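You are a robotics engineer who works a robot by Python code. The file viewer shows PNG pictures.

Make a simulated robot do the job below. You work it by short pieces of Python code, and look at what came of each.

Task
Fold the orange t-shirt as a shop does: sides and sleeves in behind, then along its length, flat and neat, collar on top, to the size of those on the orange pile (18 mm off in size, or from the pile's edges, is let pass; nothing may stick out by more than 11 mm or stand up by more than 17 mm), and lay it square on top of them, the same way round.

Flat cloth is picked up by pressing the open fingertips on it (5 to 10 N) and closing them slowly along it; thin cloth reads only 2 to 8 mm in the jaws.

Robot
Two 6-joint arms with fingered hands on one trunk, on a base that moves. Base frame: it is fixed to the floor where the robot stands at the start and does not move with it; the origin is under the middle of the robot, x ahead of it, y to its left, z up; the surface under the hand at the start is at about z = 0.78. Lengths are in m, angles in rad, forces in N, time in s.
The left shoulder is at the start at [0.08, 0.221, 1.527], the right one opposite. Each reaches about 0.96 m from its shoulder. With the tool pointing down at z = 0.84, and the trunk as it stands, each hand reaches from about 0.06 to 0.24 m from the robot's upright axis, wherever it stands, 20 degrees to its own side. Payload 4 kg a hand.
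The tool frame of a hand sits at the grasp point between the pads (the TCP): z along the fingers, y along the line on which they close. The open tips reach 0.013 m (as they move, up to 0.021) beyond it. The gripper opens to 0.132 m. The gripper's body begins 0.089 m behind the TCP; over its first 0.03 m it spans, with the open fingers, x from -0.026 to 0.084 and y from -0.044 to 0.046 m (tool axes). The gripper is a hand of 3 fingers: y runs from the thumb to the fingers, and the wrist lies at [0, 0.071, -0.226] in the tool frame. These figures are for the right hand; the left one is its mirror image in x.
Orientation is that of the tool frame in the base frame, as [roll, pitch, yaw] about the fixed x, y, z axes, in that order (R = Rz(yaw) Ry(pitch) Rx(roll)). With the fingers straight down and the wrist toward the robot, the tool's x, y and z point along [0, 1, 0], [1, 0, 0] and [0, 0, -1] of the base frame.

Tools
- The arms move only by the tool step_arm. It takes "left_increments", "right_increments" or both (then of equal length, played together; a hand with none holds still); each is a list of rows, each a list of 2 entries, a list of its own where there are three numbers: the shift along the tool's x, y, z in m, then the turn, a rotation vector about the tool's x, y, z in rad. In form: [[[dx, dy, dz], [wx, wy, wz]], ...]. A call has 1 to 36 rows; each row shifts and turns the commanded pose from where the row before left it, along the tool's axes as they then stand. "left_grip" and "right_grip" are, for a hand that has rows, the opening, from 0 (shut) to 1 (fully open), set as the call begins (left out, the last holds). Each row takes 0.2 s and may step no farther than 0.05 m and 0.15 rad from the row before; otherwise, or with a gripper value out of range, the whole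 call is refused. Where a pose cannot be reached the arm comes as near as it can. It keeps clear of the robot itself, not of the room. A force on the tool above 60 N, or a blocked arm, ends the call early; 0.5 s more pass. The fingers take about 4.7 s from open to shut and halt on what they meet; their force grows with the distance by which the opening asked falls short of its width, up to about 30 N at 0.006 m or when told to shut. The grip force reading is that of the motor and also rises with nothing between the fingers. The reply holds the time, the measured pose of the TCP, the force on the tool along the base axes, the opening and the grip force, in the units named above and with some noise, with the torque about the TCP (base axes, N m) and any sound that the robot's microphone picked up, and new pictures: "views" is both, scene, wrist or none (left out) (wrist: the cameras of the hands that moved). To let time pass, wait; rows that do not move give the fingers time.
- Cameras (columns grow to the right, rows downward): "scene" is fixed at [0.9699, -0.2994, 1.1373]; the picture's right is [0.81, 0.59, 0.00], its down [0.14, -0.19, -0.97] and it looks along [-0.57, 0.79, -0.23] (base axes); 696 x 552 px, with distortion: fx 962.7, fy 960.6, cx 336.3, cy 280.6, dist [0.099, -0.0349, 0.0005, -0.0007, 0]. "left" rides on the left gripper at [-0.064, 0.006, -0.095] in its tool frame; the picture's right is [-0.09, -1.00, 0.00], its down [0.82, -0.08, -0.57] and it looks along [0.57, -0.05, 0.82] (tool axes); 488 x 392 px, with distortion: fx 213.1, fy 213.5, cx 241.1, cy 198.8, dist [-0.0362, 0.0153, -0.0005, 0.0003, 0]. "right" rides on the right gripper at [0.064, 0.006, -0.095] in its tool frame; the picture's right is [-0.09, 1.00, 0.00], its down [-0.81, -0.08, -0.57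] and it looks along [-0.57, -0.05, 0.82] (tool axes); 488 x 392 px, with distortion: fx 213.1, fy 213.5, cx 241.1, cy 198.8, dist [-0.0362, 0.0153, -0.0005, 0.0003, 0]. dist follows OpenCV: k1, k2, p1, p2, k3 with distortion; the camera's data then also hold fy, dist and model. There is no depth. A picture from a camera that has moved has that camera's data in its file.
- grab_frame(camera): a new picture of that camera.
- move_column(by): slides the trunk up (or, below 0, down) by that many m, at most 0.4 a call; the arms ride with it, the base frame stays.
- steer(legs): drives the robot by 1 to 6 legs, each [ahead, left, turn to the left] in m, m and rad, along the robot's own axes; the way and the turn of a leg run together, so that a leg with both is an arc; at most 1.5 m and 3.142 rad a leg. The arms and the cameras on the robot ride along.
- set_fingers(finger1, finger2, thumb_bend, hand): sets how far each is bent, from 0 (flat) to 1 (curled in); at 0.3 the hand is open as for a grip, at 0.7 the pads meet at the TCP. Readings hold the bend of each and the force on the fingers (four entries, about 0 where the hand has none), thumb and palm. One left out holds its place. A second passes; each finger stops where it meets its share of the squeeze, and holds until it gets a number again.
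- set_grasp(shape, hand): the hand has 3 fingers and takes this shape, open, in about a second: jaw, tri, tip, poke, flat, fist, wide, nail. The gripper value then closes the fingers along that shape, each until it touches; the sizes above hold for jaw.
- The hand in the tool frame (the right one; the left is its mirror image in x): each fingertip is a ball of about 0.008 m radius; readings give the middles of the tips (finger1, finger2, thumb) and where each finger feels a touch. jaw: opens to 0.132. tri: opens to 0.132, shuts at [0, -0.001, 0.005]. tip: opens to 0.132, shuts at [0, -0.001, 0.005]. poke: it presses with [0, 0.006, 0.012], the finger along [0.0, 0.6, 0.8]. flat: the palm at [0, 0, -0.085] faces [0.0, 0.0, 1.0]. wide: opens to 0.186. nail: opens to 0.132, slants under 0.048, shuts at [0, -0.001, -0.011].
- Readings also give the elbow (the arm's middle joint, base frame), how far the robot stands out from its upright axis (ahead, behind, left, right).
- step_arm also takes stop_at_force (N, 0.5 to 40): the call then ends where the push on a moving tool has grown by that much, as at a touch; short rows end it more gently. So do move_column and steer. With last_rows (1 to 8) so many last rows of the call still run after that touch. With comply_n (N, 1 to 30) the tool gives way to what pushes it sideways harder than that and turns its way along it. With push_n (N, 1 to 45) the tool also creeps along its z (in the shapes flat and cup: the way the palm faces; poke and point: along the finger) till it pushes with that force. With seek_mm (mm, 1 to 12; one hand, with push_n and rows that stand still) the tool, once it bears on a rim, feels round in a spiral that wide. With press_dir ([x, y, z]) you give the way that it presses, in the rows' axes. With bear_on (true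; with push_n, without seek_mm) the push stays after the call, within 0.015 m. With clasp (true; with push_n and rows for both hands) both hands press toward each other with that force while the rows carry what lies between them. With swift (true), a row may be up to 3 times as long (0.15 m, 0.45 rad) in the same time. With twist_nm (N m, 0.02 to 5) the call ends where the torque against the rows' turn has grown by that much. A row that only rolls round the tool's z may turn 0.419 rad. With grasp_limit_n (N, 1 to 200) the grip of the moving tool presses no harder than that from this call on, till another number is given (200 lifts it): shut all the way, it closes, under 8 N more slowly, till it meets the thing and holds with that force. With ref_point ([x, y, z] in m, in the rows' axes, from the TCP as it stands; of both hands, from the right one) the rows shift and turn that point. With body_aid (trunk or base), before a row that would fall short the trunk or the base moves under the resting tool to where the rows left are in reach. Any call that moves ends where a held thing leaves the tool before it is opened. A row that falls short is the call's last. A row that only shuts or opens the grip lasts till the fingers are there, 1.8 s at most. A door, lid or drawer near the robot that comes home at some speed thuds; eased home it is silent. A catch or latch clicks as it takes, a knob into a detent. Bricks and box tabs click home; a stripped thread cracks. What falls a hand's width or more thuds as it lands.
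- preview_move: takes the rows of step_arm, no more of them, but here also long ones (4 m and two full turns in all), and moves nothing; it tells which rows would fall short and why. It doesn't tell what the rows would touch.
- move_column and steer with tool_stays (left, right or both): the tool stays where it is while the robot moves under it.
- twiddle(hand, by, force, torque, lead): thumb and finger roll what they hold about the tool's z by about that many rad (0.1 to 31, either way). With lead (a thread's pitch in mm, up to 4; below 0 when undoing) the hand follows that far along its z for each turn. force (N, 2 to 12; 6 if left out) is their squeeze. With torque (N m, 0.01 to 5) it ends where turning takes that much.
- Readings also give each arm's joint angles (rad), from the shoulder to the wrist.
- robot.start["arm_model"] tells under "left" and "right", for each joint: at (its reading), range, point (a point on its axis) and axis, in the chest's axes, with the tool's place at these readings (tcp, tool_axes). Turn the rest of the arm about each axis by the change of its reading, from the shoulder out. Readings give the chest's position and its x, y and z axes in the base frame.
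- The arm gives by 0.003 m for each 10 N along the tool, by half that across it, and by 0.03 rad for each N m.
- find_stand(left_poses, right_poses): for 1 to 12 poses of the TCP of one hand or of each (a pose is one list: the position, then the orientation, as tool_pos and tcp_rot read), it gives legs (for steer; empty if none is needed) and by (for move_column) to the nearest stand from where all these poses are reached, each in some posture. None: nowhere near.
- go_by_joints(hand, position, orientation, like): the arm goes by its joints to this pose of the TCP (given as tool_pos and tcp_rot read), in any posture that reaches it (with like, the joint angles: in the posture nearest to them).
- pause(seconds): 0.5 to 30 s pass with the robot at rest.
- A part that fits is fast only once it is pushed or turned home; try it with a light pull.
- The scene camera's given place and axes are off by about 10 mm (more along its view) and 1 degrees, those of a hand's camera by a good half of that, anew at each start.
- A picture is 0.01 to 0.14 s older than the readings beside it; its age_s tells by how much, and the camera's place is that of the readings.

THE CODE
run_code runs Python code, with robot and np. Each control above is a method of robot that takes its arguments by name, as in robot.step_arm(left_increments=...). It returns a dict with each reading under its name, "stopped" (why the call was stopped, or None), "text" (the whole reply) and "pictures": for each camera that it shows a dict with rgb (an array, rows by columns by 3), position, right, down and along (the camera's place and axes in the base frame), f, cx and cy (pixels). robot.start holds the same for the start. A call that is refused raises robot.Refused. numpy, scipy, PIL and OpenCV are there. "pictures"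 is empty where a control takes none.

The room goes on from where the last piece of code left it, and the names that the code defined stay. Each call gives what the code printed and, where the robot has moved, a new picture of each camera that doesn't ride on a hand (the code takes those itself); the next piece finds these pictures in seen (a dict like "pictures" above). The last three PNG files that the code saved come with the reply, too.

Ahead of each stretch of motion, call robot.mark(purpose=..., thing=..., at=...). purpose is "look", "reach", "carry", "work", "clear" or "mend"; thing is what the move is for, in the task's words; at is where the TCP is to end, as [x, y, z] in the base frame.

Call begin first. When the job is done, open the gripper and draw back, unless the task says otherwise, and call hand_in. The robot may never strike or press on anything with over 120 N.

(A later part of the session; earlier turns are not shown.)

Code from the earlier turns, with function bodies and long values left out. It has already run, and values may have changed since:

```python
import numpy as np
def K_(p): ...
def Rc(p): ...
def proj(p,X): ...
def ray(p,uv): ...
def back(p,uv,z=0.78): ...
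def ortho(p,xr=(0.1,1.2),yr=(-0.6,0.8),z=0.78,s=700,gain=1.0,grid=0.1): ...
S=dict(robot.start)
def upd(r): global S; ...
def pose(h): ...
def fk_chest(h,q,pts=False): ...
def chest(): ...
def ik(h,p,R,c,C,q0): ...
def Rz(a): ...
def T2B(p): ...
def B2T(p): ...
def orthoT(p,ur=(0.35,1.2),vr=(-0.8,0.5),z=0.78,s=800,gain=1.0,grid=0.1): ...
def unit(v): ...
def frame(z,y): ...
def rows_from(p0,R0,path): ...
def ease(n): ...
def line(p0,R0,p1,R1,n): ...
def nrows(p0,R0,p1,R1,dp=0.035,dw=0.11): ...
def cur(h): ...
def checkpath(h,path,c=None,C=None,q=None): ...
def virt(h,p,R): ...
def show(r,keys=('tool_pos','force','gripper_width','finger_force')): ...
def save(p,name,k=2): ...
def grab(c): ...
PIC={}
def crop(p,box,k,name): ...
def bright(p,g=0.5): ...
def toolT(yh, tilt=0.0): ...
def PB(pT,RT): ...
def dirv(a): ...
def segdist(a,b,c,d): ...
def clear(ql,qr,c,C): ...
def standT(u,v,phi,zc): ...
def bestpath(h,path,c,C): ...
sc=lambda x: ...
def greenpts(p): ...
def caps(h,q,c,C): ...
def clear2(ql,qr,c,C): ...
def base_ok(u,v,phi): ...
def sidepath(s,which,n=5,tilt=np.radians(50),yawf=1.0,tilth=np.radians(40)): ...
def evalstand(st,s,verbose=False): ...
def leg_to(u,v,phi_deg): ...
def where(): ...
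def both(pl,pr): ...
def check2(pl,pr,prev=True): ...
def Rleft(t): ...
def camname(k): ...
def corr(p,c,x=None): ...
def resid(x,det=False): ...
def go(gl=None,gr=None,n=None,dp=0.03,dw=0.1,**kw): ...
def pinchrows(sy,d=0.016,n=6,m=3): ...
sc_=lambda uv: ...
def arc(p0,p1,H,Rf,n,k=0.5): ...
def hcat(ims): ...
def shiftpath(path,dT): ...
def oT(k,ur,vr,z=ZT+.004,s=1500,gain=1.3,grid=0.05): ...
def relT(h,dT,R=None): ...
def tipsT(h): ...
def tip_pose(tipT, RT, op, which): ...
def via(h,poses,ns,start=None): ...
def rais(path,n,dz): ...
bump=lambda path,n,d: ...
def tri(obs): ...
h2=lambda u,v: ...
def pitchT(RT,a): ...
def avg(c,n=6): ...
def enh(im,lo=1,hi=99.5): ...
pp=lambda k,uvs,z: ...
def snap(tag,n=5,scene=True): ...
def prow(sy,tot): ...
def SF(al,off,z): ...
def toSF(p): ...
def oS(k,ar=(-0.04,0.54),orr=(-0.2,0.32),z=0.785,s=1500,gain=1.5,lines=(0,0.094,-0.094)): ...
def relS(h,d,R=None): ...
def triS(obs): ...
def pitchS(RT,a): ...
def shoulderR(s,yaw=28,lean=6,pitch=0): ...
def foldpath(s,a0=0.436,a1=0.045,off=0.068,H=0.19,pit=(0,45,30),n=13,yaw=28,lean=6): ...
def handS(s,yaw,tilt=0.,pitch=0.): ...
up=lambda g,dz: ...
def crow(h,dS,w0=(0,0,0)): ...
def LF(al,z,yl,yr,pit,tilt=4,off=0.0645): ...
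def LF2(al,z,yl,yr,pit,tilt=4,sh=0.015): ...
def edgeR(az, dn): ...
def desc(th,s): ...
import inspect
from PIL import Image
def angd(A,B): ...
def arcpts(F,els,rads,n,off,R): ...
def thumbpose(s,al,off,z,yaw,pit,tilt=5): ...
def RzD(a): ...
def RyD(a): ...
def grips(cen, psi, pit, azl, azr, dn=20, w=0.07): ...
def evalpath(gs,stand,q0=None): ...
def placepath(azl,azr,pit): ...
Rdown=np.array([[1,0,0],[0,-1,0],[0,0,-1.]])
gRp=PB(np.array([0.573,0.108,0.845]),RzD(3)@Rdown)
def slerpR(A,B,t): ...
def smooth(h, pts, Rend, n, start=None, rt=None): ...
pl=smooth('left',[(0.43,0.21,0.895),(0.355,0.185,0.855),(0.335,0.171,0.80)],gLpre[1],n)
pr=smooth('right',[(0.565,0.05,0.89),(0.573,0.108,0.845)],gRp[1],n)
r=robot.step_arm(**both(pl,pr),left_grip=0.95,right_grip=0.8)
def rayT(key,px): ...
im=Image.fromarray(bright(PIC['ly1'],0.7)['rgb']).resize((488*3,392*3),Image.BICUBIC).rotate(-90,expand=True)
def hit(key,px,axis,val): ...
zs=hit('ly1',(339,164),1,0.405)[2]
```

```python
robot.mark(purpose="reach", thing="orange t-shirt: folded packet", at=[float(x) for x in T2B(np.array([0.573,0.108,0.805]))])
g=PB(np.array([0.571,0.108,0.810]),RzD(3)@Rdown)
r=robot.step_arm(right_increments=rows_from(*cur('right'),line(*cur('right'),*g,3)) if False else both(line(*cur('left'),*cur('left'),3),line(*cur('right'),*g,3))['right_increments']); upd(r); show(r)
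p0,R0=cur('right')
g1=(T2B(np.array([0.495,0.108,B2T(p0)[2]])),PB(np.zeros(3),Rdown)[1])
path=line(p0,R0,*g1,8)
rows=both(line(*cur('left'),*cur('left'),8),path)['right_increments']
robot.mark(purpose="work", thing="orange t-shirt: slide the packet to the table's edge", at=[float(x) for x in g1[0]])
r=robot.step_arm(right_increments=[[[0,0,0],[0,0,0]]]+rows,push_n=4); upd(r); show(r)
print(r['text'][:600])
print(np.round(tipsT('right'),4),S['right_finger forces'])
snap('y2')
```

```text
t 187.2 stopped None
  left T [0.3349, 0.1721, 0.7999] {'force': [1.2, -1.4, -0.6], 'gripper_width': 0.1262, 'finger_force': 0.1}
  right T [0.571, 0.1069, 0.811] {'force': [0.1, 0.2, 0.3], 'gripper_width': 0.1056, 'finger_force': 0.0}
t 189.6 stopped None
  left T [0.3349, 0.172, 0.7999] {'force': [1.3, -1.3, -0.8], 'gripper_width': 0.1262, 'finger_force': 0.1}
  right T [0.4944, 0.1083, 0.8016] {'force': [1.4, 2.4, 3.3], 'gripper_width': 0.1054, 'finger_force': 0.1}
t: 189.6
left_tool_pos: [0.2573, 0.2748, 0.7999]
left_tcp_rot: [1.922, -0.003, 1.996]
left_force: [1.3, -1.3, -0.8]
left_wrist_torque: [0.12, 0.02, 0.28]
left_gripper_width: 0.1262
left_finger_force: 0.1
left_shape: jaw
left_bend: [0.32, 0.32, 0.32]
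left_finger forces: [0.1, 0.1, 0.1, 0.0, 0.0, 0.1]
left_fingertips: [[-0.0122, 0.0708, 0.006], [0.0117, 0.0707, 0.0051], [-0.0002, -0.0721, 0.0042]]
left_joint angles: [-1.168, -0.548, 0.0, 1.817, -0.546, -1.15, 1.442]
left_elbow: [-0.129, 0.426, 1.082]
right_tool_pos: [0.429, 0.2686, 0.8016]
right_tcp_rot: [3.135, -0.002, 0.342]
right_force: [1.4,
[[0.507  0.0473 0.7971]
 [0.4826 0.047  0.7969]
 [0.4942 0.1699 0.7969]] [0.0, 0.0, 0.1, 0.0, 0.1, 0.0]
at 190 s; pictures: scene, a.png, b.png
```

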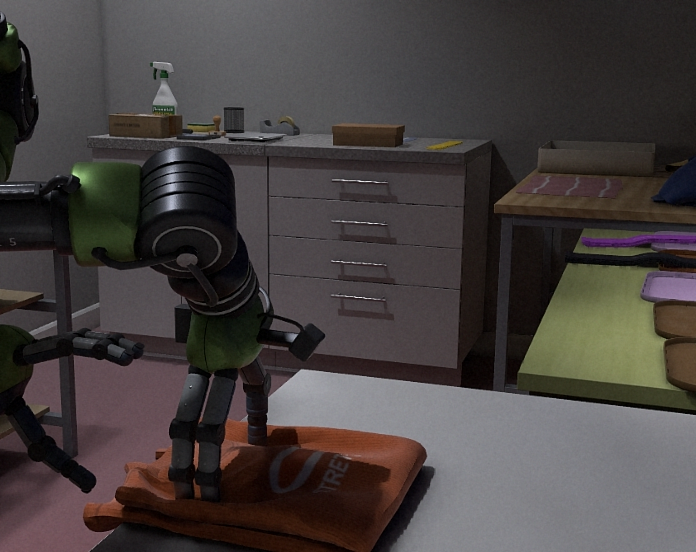

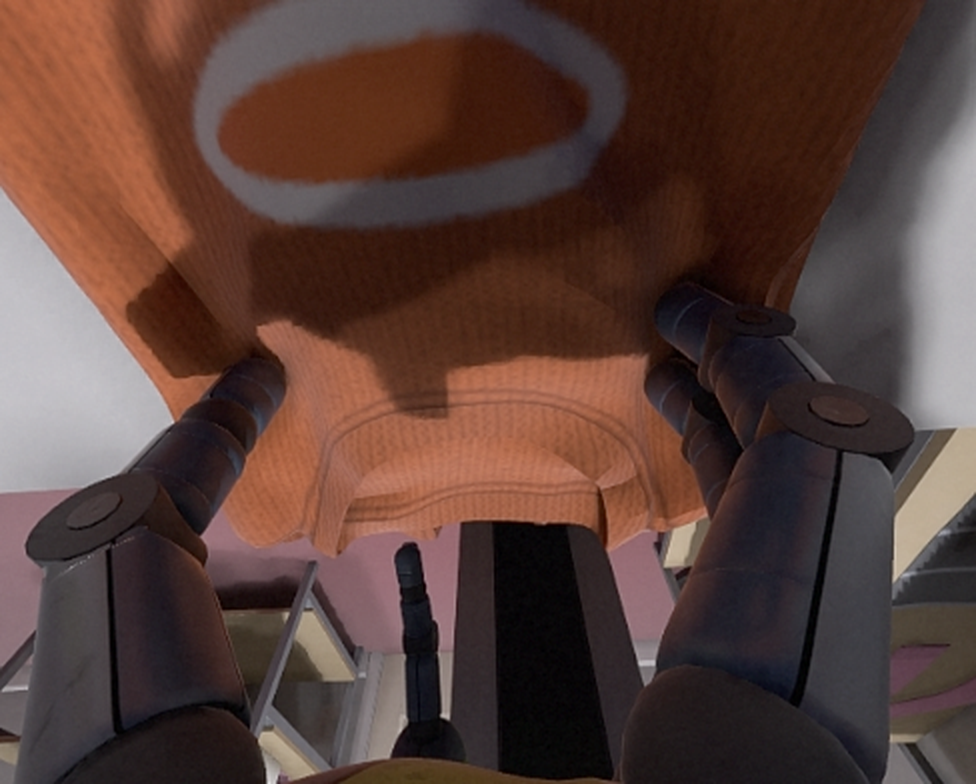

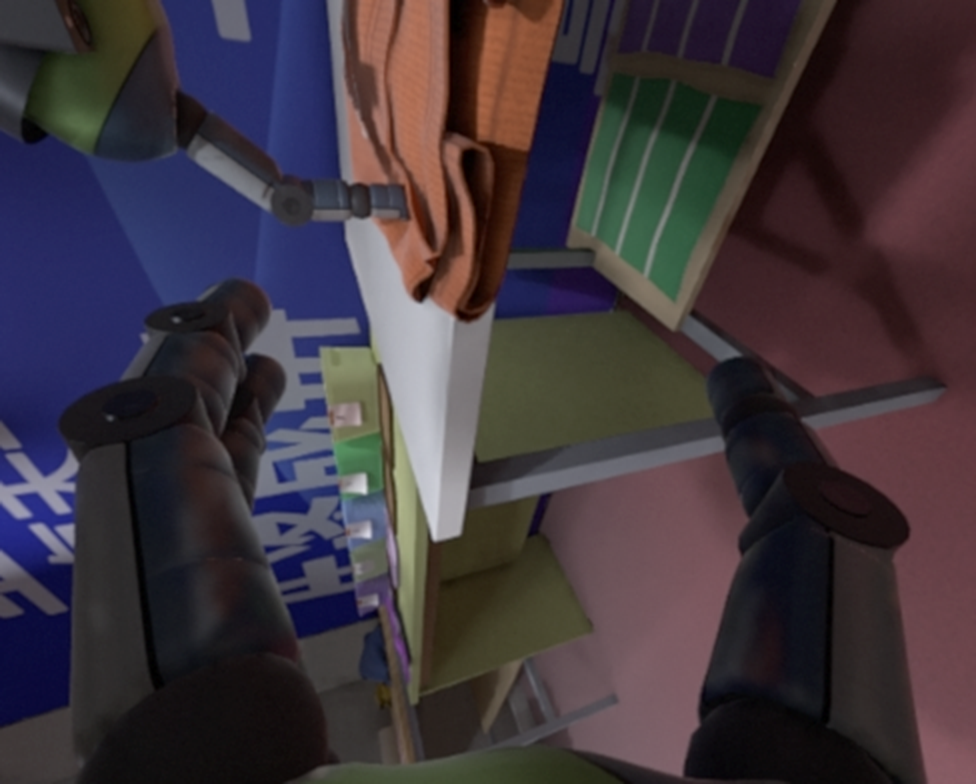

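```python
crop(bright(PIC['sy2'],0.7),(60,400,440,552),5,'a.png')
crop(bright(PIC['ly2'],0.7),(160,0,300,180),7,'b.png')
ims=[oT(k,(0.37,0.66),(-0.02,0.24),z=0.795,s=2300,gain=1.5) for k in ['ry2','sy2']]
hcat(ims).save('c.png')
```

```text
at 190 s; pictures: a.png, b.png, c.png
```

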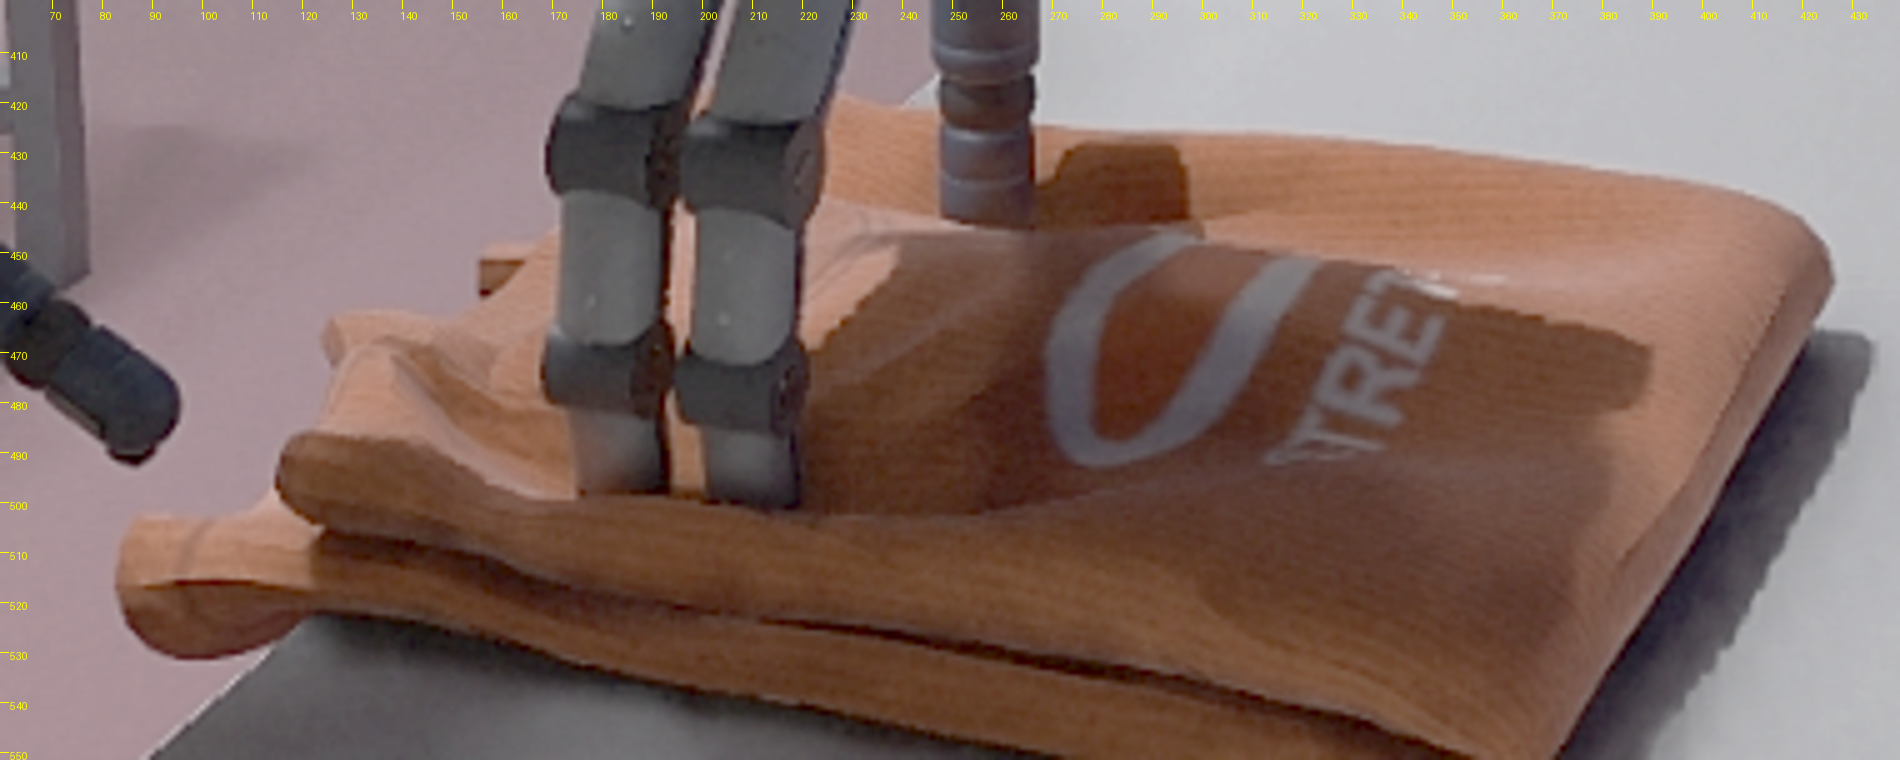

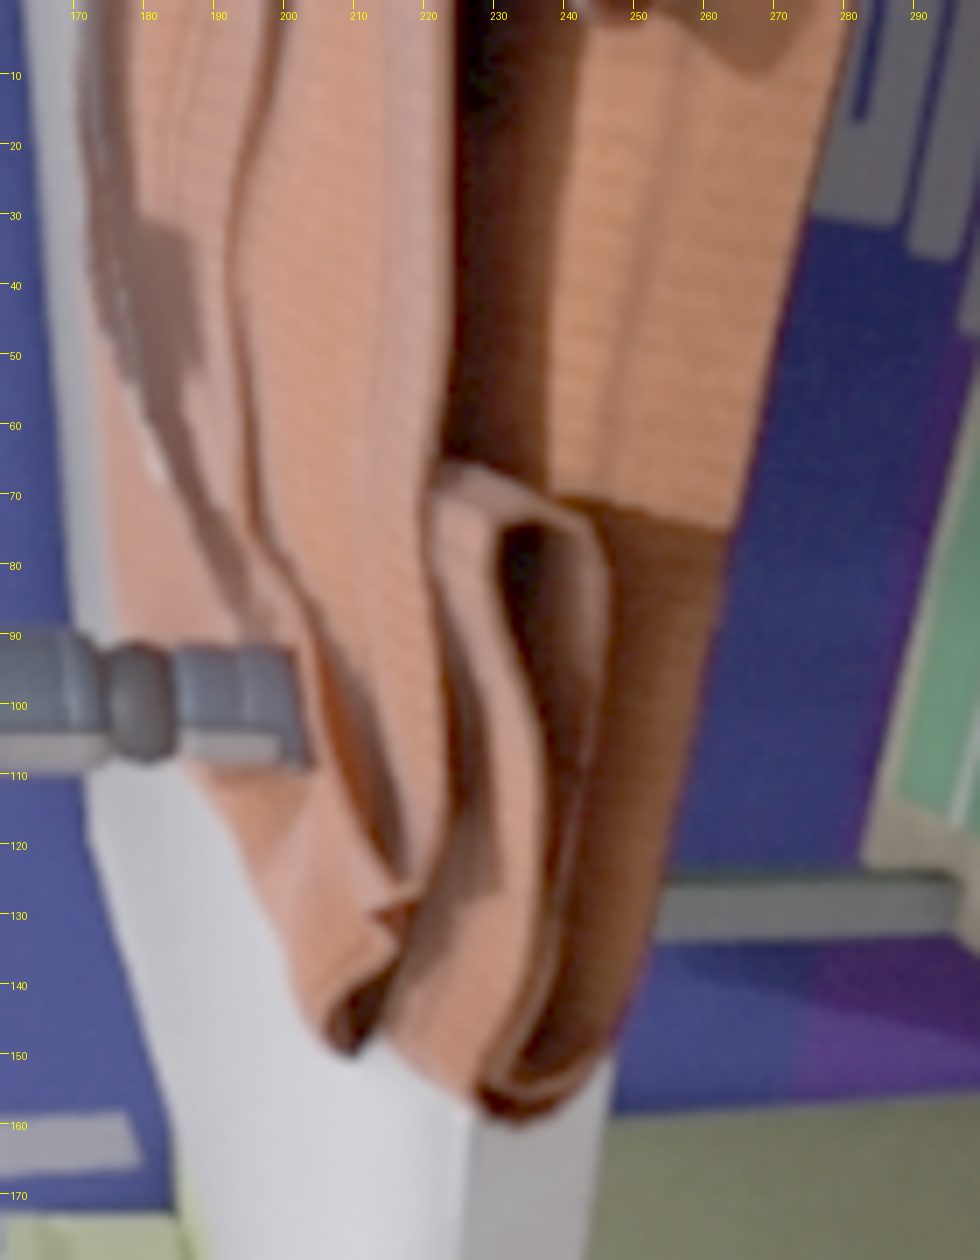

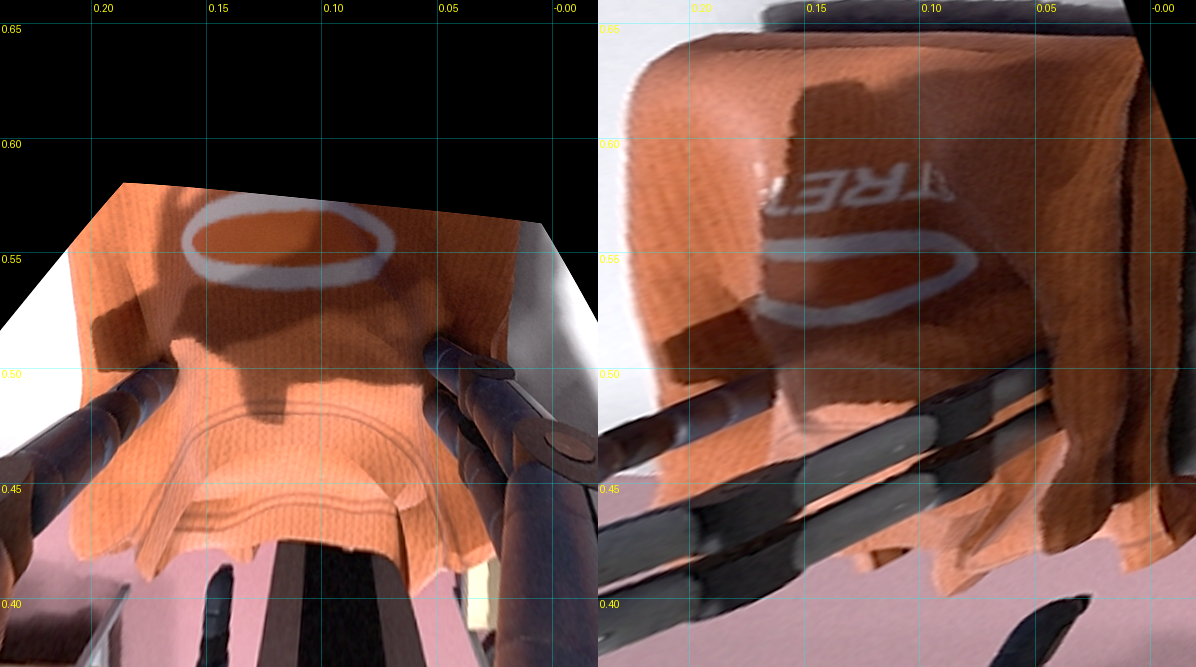

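```python
for px in ((281,0),(272,40),(264,75),(258,100),(253,125),(247,148),(233,160),(246,85),(236,115),(217,127),(209,150)):
    print(px,[hit('ly2',px,0,u).tolist() for u in (0.40,0.41,0.42,0.43)])
```

```text
(281, 0) [[0.4, 0.089, 0.767], [0.41, 0.088, 0.762], [0.42, 0.087, 0.757], [0.43, 0.086, 0.752]]
(272, 40) [[0.4, 0.108, 0.769], [0.41, 0.108, 0.764], [0.42, 0.109, 0.759], [0.43, 0.109, 0.754]]
(264, 75) [[0.4, 0.128, 0.771], [0.41, 0.13, 0.766], [0.42, 0.132, 0.761], [0.43, 0.133, 0.756]]
(258, 100) [[0.4, 0.145, 0.772], [0.41, 0.148, 0.768], [0.42, 0.15, 0.763], [0.43, 0.153, 0.758]]
(253, 125) [[0.4, 0.164, 0.773], [0.41, 0.168, 0.769], [0.42, 0.172, 0.764], [0.43, 0.176, 0.759]]
(247, 148) [[0.4, 0.183, 0.776], [0.41, 0.189, 0.771], [0.42, 0.194, 0.767], [0.43, 0.199, 0.762]]
(233, 160) [[0.4, 0.194, 0.787], [0.41, 0.2, 0.783], [0.42, 0.206, 0.78], [0.43, 0.212, 0.776]]
(246, 85) [[0.4, 0.135, 0.783], [0.41, 0.137, 0.779], [0.42, 0.139, 0.775], [0.43, 0.141, 0.771]]
(236, 115) [[0.4, 0.156, 0.788], [0.41, 0.159, 0.785], [0.42, 0.163, 0.781], [0.43, 0.166, 0.777]]
(217, 127) [[0.4, 0.165, 0.803], [0.41, 0.169, 0.8], [0.42, 0.173, 0.797], [0.43, 0.177, 0.794]]
(209, 150) [[0.4, 0.183, 0.808], [0.41, 0.188, 0.806], [0.42, 0.194, 0.804], [0.43, 0.199, 0.801]]
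at 190 s; pictures: none, as the robot has not moved
```

```python
robot.mark(purpose="work", thing="orange t-shirt: slide the packet to the table's edge", at=[float(x) for x in T2B(np.array([0.468,0.108,0.802]))])
r=robot.step_arm(right_increments=[[[-0.0065,0,0],[0,0,0]]]*4,push_n=4); upd(r); show(r)
print(np.round(tipsT('right'),4))
snap('y3')
crop(bright(PIC['sy3'],0.7),(30,400,420,552),4,'c.png')
```

```text
t 191.8 stopped None
  left T [0.3349, 0.172, 0.7999] {'force': [1.4, -1.2, -0.8], 'gripper_width': 0.1262, 'finger_force': 0.1}
  right T [0.4686, 0.1079, 0.8016] {'force': [1.3, 1.1, 3.3], 'gripper_width': 0.104, 'finger_force': 0.1}
[[0.4812 0.047  0.7972]
 [0.4566 0.0476 0.7967]
 [0.4683 0.1696 0.7969]]
at 193 s; pictures: scene, a.png, b.png, c.png
```

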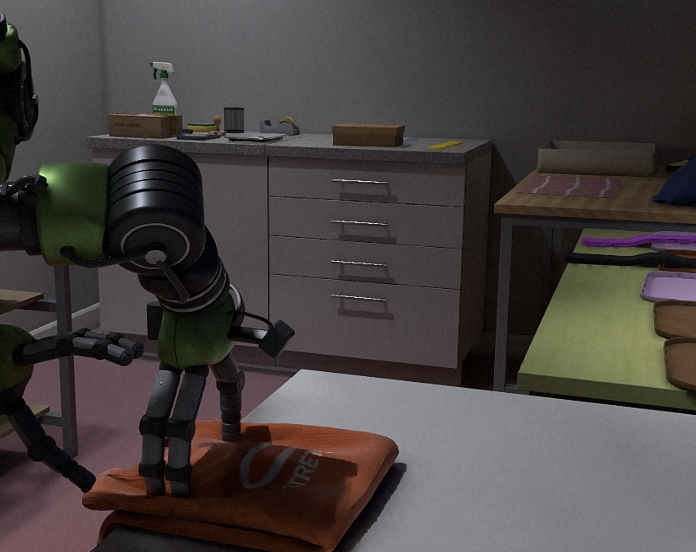

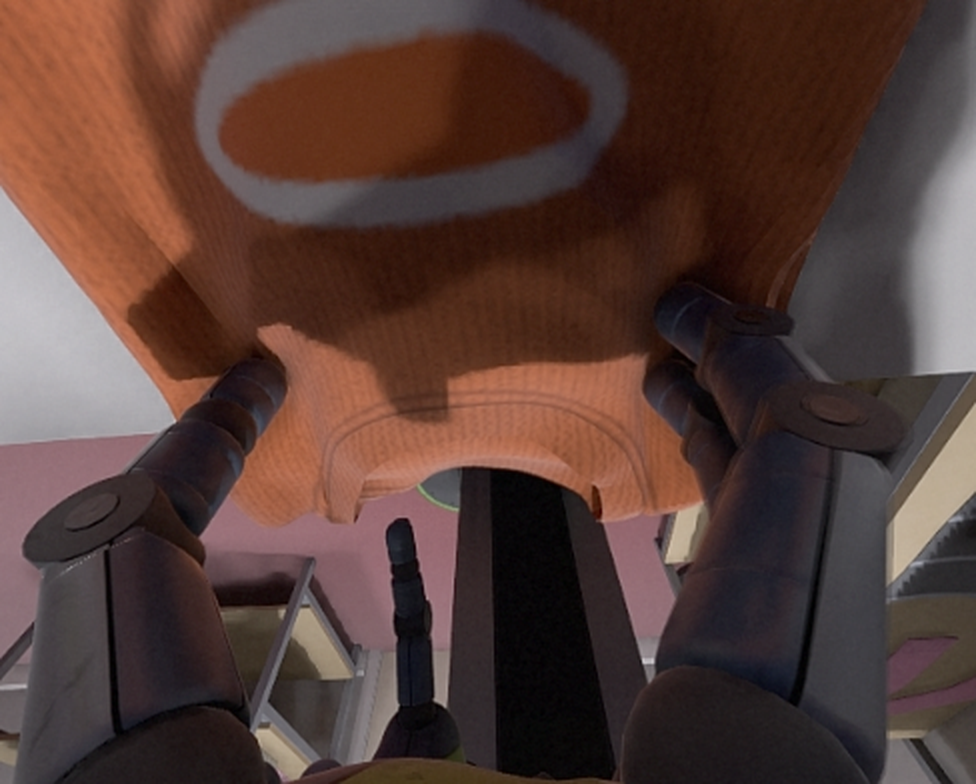

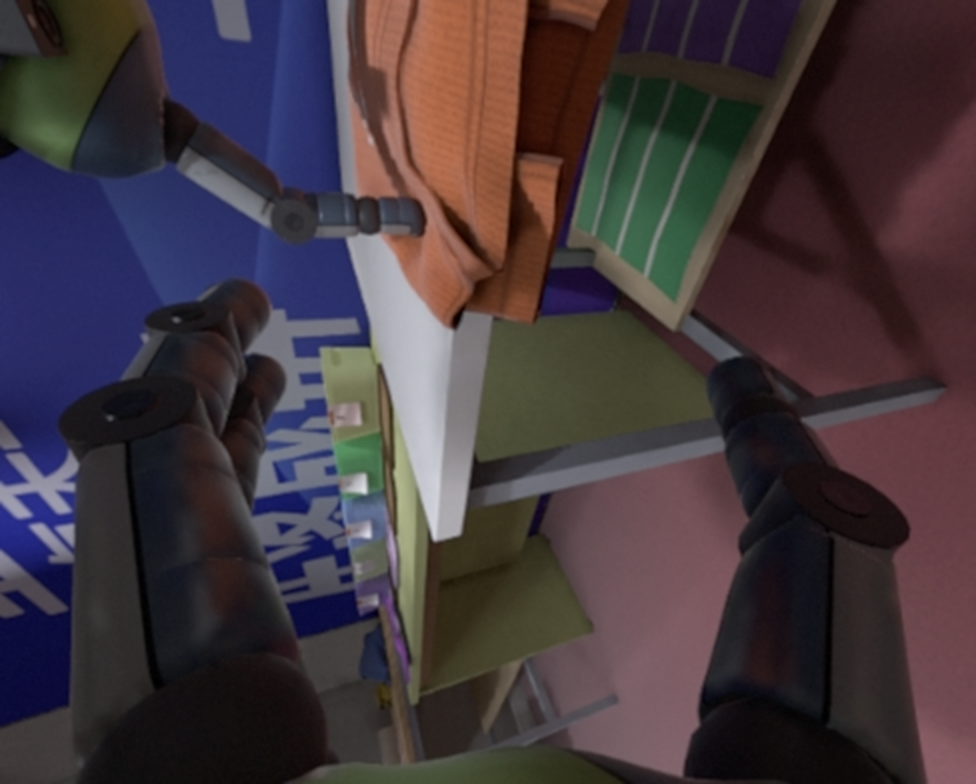

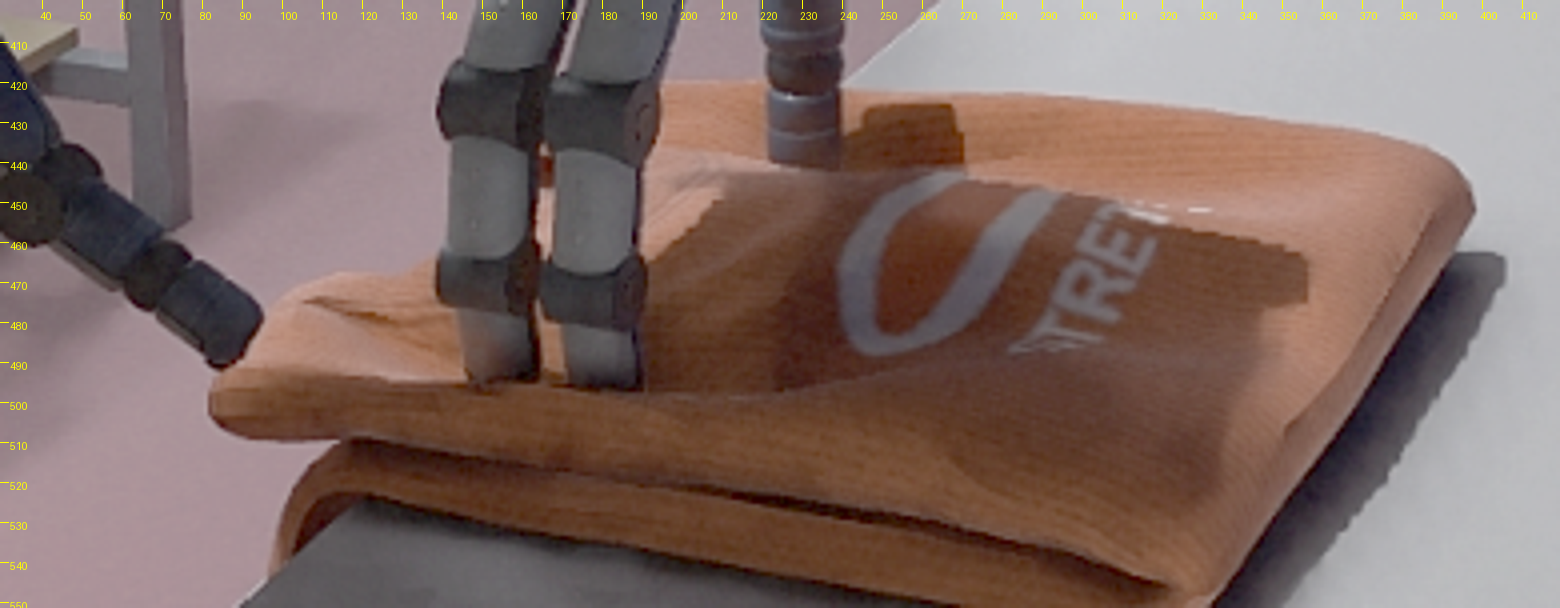

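```python
crop(bright(PIC['ly3'],0.7),(190,0,340,190),7,'a.png')
for px in ((267,161),(280,80),(290,70),(300,35),(313,0),(228,163),(250,135)):
    print(px,[hit('ly3',px,0,u).tolist() for u in (0.40,0.41,0.42,0.43,0.44)])
for px in ((97,541),(100,527),(113,510),(82,500),(104,535)):
    print(px,[hit('sy3',px,1,v).tolist() for v in (0.012,0.02)])
```

```text
(267, 161) [[0.4, 0.198, 0.754], [0.41, 0.204, 0.748], [0.42, 0.21, 0.742], [0.43, 0.216, 0.736], [0.44, 0.223, 0.73]]
(280, 80) [[0.4, 0.131, 0.757], [0.41, 0.132, 0.752], [0.42, 0.134, 0.746], [0.43, 0.136, 0.74], [0.44, 0.138, 0.734]]
(290, 70) [[0.4, 0.124, 0.751], [0.41, 0.125, 0.745], [0.42, 0.127, 0.739], [0.43, 0.128, 0.732], [0.44, 0.129, 0.726]]
(300, 35) [[0.4, 0.104, 0.749], [0.41, 0.104, 0.743], [0.42, 0.104, 0.737], [0.43, 0.104, 0.73], [0.44, 0.104, 0.724]]
(313, 0) [[0.4, 0.086, 0.746], [0.41, 0.085, 0.739], [0.42, 0.084, 0.733], [0.43, 0.083, 0.726], [0.44, 0.081, 0.72]]
(228, 163) [[0.4, 0.197, 0.792], [0.41, 0.203, 0.788], [0.42, 0.209, 0.785], [0.43, 0.215, 0.781], [0.44, 0.221, 0.778]]
(250, 135) [[0.4, 0.172, 0.775], [0.41, 0.176, 0.77], [0.42, 0.181, 0.766], [0.43, 0.185, 0.761], [0.44, 0.19, 0.756]]
(97, 541) [[0.418, 0.012, 0.763], [0.413, 0.02, 0.758]]
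(100, 527) [[0.421, 0.012, 0.775], [0.416, 0.02, 0.771]]
(113, 510) [[0.433, 0.012, 0.791], [0.428, 0.02, 0.787]]
(82, 500) [[0.405, 0.012, 0.796], [0.4, 0.02, 0.791]]
(104, 535) [[0.424, 0.012, 0.769], [0.419, 0.02, 0.764]]
at 193 s; pictures: a.png
```

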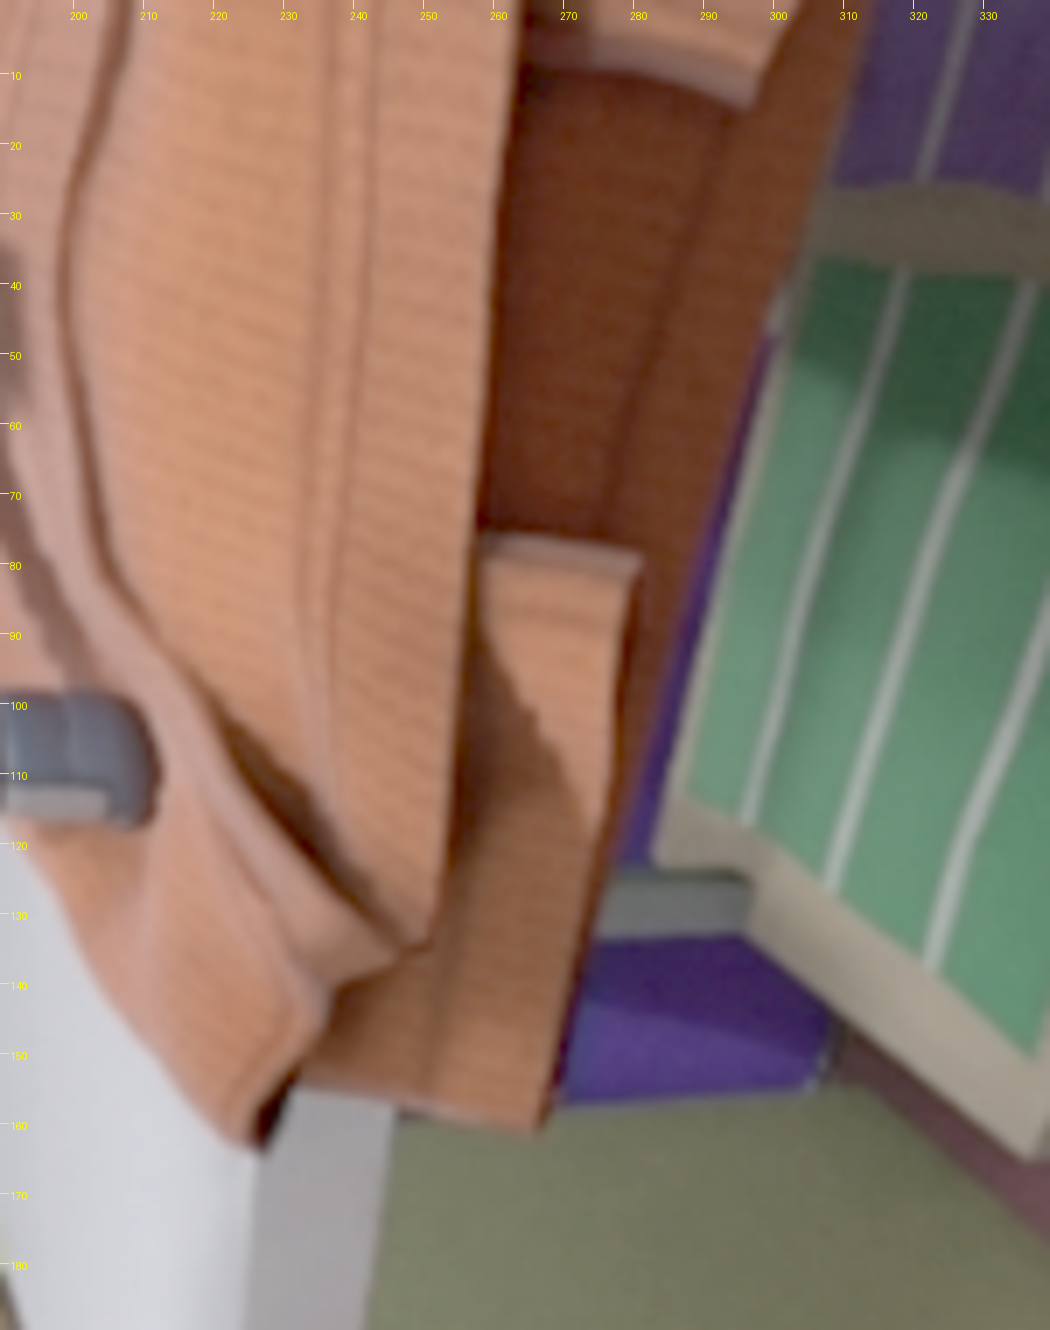

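```python
def grips2(cen,psi,dn,azl,azr,mix=0.5,w=0.068):
    # mix=1: pitch about the packet's lateral axis; 0: about each hand's own x
    lat=RzD(psi)@np.array([0,1,0.]); out=[]
    for s,az in ((1,azl),(-1,azr)):
        R=RzD(psi)@RyD(dn*mix)@edgeR(az,dn*(1-mix))
        out.append(PB(np.array(cen)+s*w*lat,R))
    return tuple(out)
for azl,azr in ((5,45),(0,45),(8,50),(0,40)):
    e=evalpath([grips2((0.425,0.109,0.785),0,0,azl,azr),grips2((0.44,0.109,0.72),0,0,azl,azr),grips2((0.36,0.109,0.72),0,0,azl,azr)],(0.008,0.075,0,1.422))
    print('pick',azl,azr,np.round(e[:4],3),np.round(e[4][-1][0],2),np.round(e[5][-1][0],2))
    for mix in (0,0.5,1):
        for st in ((0.33,0.005,-55,1.35),(0.33,0.005,-55,1.42),(0.33,0.005,-60,1.38)):
            gs=[grips2((0.929,-0.59,1.02),-88,30,azl,azr,mix),grips2((0.927,-0.50,0.96),-88,40,azl,azr,mix),grips2((0.925,-0.417,0.845),-88,48,azl,azr,mix),grips2((0.923,-0.34,0.85),-88,48,azl,azr,mix)]
            e=evalpath(gs,st)
            print('   ',mix,st,np.round(e[:4],3),'q4',[round(o[0][3],2) for o in e[4]])
```

```text
pick 5 45 [0.    0.648 0.79  0.039] [-1.22 -0.3   0.    1.12 -1.15 -0.94  2.09] [-0.24 -0.36  0.    1.15  1.57 -0.41 -1.95]
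    0 (0.33, 0.005, -55, 1.35) [0.    0.226 0.314 0.022] q4 [np.float64(0.94), np.float64(1.15), np.float64(1.13), np.float64(1.39)]
    0 (0.33, 0.005, -55, 1.42) [0.    0.427 0.433 0.022] q4 [np.float64(0.77), np.float64(0.99), np.float64(0.88), np.float64(1.19)]
    0 (0.33, 0.005, -60, 1.38) [0.    0.286 0.453 0.022] q4 [np.float64(1.01), np.float64(1.19), np.float64(1.13), np.float64(1.38)]
    0.5 (0.33, 0.005, -55, 1.35) [0.    0.246 0.458 0.034] q4 [np.float64(0.96), np.float64(1.17), np.float64(1.16), np.float64(1.41)]
    0.5 (0.33, 0.005, -55, 1.42) [0.    0.446 0.642 0.034] q4 [np.float64(0.79), np.float64(1.01), np.float64(0.92), np.float64(1.22)]
    0.5 (0.33, 0.005, -60, 1.38) [0.    0.307 0.581 0.034] q4 [np.float64(1.03), np.float64(1.21), np.float64(1.16), np.float64(1.4)]
    1 (0.33, 0.005, -55, 1.35) [0.    0.264 0.638 0.039] q4 [np.float64(0.97), np.float64(1.18), np.float64(1.17), np.float64(1.43)]
    1 (0.33, 0.005, -55, 1.42) [0.    0.464 0.821 0.039] q4 [np.float64(0.8), np.float64(1.03), np.float64(0.94), np.float64(1.23)]
    1 (0.33, 0.005, -60, 1.38) [0.    0.326 0.752 0.039] q4 [np.float64(1.04), np.float64(1.22), np.float64(1.17), np.float64(1.42)]
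pick 0 45 [0.    0.694 0.79  0.046] [-1.17 -0.34  0.    1.14 -1.22 -0.85  2.07] [-0.24 -0.36  0.    1.15  1.57 -0.41 -1.95]
    0 (0.33, 0.005, -55, 1.35) [0.    0.234 0.314 0.024] q4 [np.float64(0.88), np.float64(1.11), np.float64(1.1), np.float64(1.36)]
    0 (0.33, 0.005, -55, 1.42) [0.    0.436 0.433 0.024] q4 [np.float64(0.68), np.float64(0.94), np.float64(0.84), np.float64(1.16)]
    0 (0.33, 0.005, -60, 1.38) [0.    0.294 0.453 0.024] q4 [np.float64(0.95), np.float64(1.15), np.float64(1.1), np.float64(1.35)]
    0.5 (0.33, 0.005, -55, 1.35) [0.    0.234 0.458 0.039] q4 [np.float64(0.88), np.float64(1.11), np.float64(1.1), np.float64(1.36)]
    0.5 (0.33, 0.005, -55, 1.42) [0.    0.436 0.642 0.039] q4 [np.float64(0.68), np.float64(0.94), np.float64(0.84), np.float64(1.16)]
    0.5 (0.33, 0.005, -60, 1.38) [0.    0.294 0.581 0.039] q4 [np.float64(0.95), np.float64(1.15), np.float64(1.1), np.float64(1.35)]
    1 (0.33, 0.005, -55, 1.35) [0.    0.234 0.638 0.046] q4 [np.float64(0.88), np.float64(1.11), np.float64(1.1), np.float64(1.36)]
    1 (0.33, 0.005, -55, 1.42) [0.    0.436 0.821 0.046] q4 [np.float64(0.68), np.float64(0.94), np.float64(0.84), np.float64(1.16)]
    1 (0.33, 0.005, -60, 1.38) [0.    0.294 0.752 0.046] q4 [np.float64(0.95), np.float64(1.15), np.float64(1.1), np.float64(1.35)]
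pick 8 50 [0.    0.63  0.815 0.044] [-1.24 -0.28  0.    1.1  -1.11 -0.99  2.11] [-0.11 -0.34  0.    1.14  1.42 -0.56 -1.95]
    0 (0.33, 0.005, -55, 1.35) [0.    0.222 0.31  0.028] q4 [np.float64(0.97), np.float64(1.17), np.float64(1.15), np.float64(1.41)]
    0 (0.33, 0.005, -55, 1.42) [0.    0.423 0.493 0.028] q4 [np.float64(0.81), np.float64(1.02), np.float64(0.91), np.float64(1.21)]
    0 (0.33, 0.005, -60, 1.38) [0.    0.283 0.447 0.028] q4 [np.float64(1.04), np.float64(1.21), np.float64(1.15), np.float64(1.4)]
    0.5 (0.33, 0.005, -55, 1.35) [0.    0.254 0.469 0.039] q4 [np.float64(1.0), np.float64(1.2), np.float64(1.19), np.float64(1.44)]
    0.5 (0.33, 0.005, -55, 1.42) [0.    0.454 0.653 0.039] q4 [np.float64(0.84), np.float64(1.05), np.float64(0.95), np.float64(1.25)]
    0.5 (0.33, 0.005, -60, 1.38) [0.    0.316 0.591 0.039] q4 [np.float64(1.06), np.float64(1.24), np.float64(1.19), np.float64(1.43)]
    1 (0.33, 0.005, -55, 1.35) [0.    0.283 0.672 0.044] q4 [np.float64(1.01), np.float64(1.22), np.float64(1.21), np.float64(1.46)]
    1 (0.33, 0.005, -55, 1.42) [0.    0.483 0.852 0.044] q4 [np.float64(0.85), np.float64(1.07), np.float64(0.98), np.float64(1.27)]
    1 (0.33, 0.005, -60, 1.38) [0.    0.339 0.783 0.044] q4 [np.float64(1.08), np.float64(1.26), np.float64(1.21), np.float64(1.45)]
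pick 0 40 [0.    0.694 0.772 0.036] [-1.17 -0.34  0.    1.14 -1.22 -0.85  2.07] [-0.39 -0.38  0.    1.16  1.84 -0.24 -2.04]
    0 (0.33, 0.005, -55, 1.35) [0.    0.234 0.32  0.017] q4 [np.float64(0.88), np.float64(1.11), np.float64(1.1), np.float64(1.36)]
    0 (0.33, 0.005, -55, 1.42) [0.    0.436 0.333 0.017] q4 [np.float64(0.68), np.float64(0.94), np.float64(0.84), np.float64(1.16)]
    0 (0.33, 0.005, -60, 1.38) [0.    0.294 0.404 0.017] q4 [np.float64(0.95), np.float64(1.15), np.float64(1.1), np.float64(1.35)]
    0.5 (0.33, 0.005, -55, 1.35) [0.    0.234 0.446 0.03 ] q4 [np.float64(0.88), np.float64(1.11), np.float64(1.1), np.float64(1.36)]
    0.5 (0.33, 0.005, -55, 1.42) [0.    0.436 0.631 0.03 ] q4 [np.float64(0.68), np.float64(0.94), np.float64(0.84), np.float64(1.16)]
    0.5 (0.33, 0.005, -60, 1.38) [0.    0.294 0.572 0.03 ] q4 [np.float64(0.95), np.float64(1.15), np.float64(1.1), np.float64(1.35)]
    1 (0.33, 0.005, -55, 1.35) [0.    0.234 0.602 0.036] q4 [np.float64(0.88), np.float64(1.11), np.float64(1.1), np.float64(1.36)]
    1 (0.33, 0.005, -55, 1.42) [0.    0.436 0.787 0.036] q4 [np.float64(0.68), np.float64(0.94), np.float64(0.84), np.float64(1.16)]
    1 (0.33, 0.005, -60, 1.38) [0.    0.294 0.72  0.036] q4 [np.float64(0.95), np.float64(1.15), np.float64(1.1), np.float64(1.35)]
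at 193 s; pictures: none, as the robot has not moved
```

```python
AZL,AZR=6,50
robot.mark(purpose="reach", thing="orange t-shirt: folded packet, left corner", at=[float(x) for x in T2B(np.array([0.425,0.177,0.783]))])
r=robot.set_grasp(shape='wide',hand='left'); upd(r)
print(S['left_fingertips'],S['left_bend'],S['left_gripper_width'])
r=robot.set_fingers(thumb_bend=0.7,hand='left'); upd(r)
print(S['left_fingertips'],S['left_bend'],S['left_gripper_width'],S['left_shape'])
show(r)
snap('y4')
save(PIC['sy4'],'c.png',2)
```

```text
[[-0.0115, 0.1007, -0.0119], [0.0121, 0.1024, -0.0126], [-0.0003, -0.1028, -0.014]] [0.03, 0.02, 0.18] 0.186
[[-0.0117, 0.1024, -0.0118], [0.0121, 0.1024, -0.0126], [0.0007, -0.0105, 0.0045]] [0.02, 0.02, 0.69] 0.0991 fingers
t 195.3 stopped None
  left T [0.3348, 0.1719, 0.8] {'force': [1.3, -1.5, -0.7], 'gripper_width': 0.0991, 'finger_force': 0.0}
  right T [0.4686, 0.1083, 0.8017] {'force': [1.3, 0.7, 4.0], 'gripper_width': 0.1069, 'finger_force': 0.1}
at 195 s; pictures: scene, a.png, b.png, c.png
```

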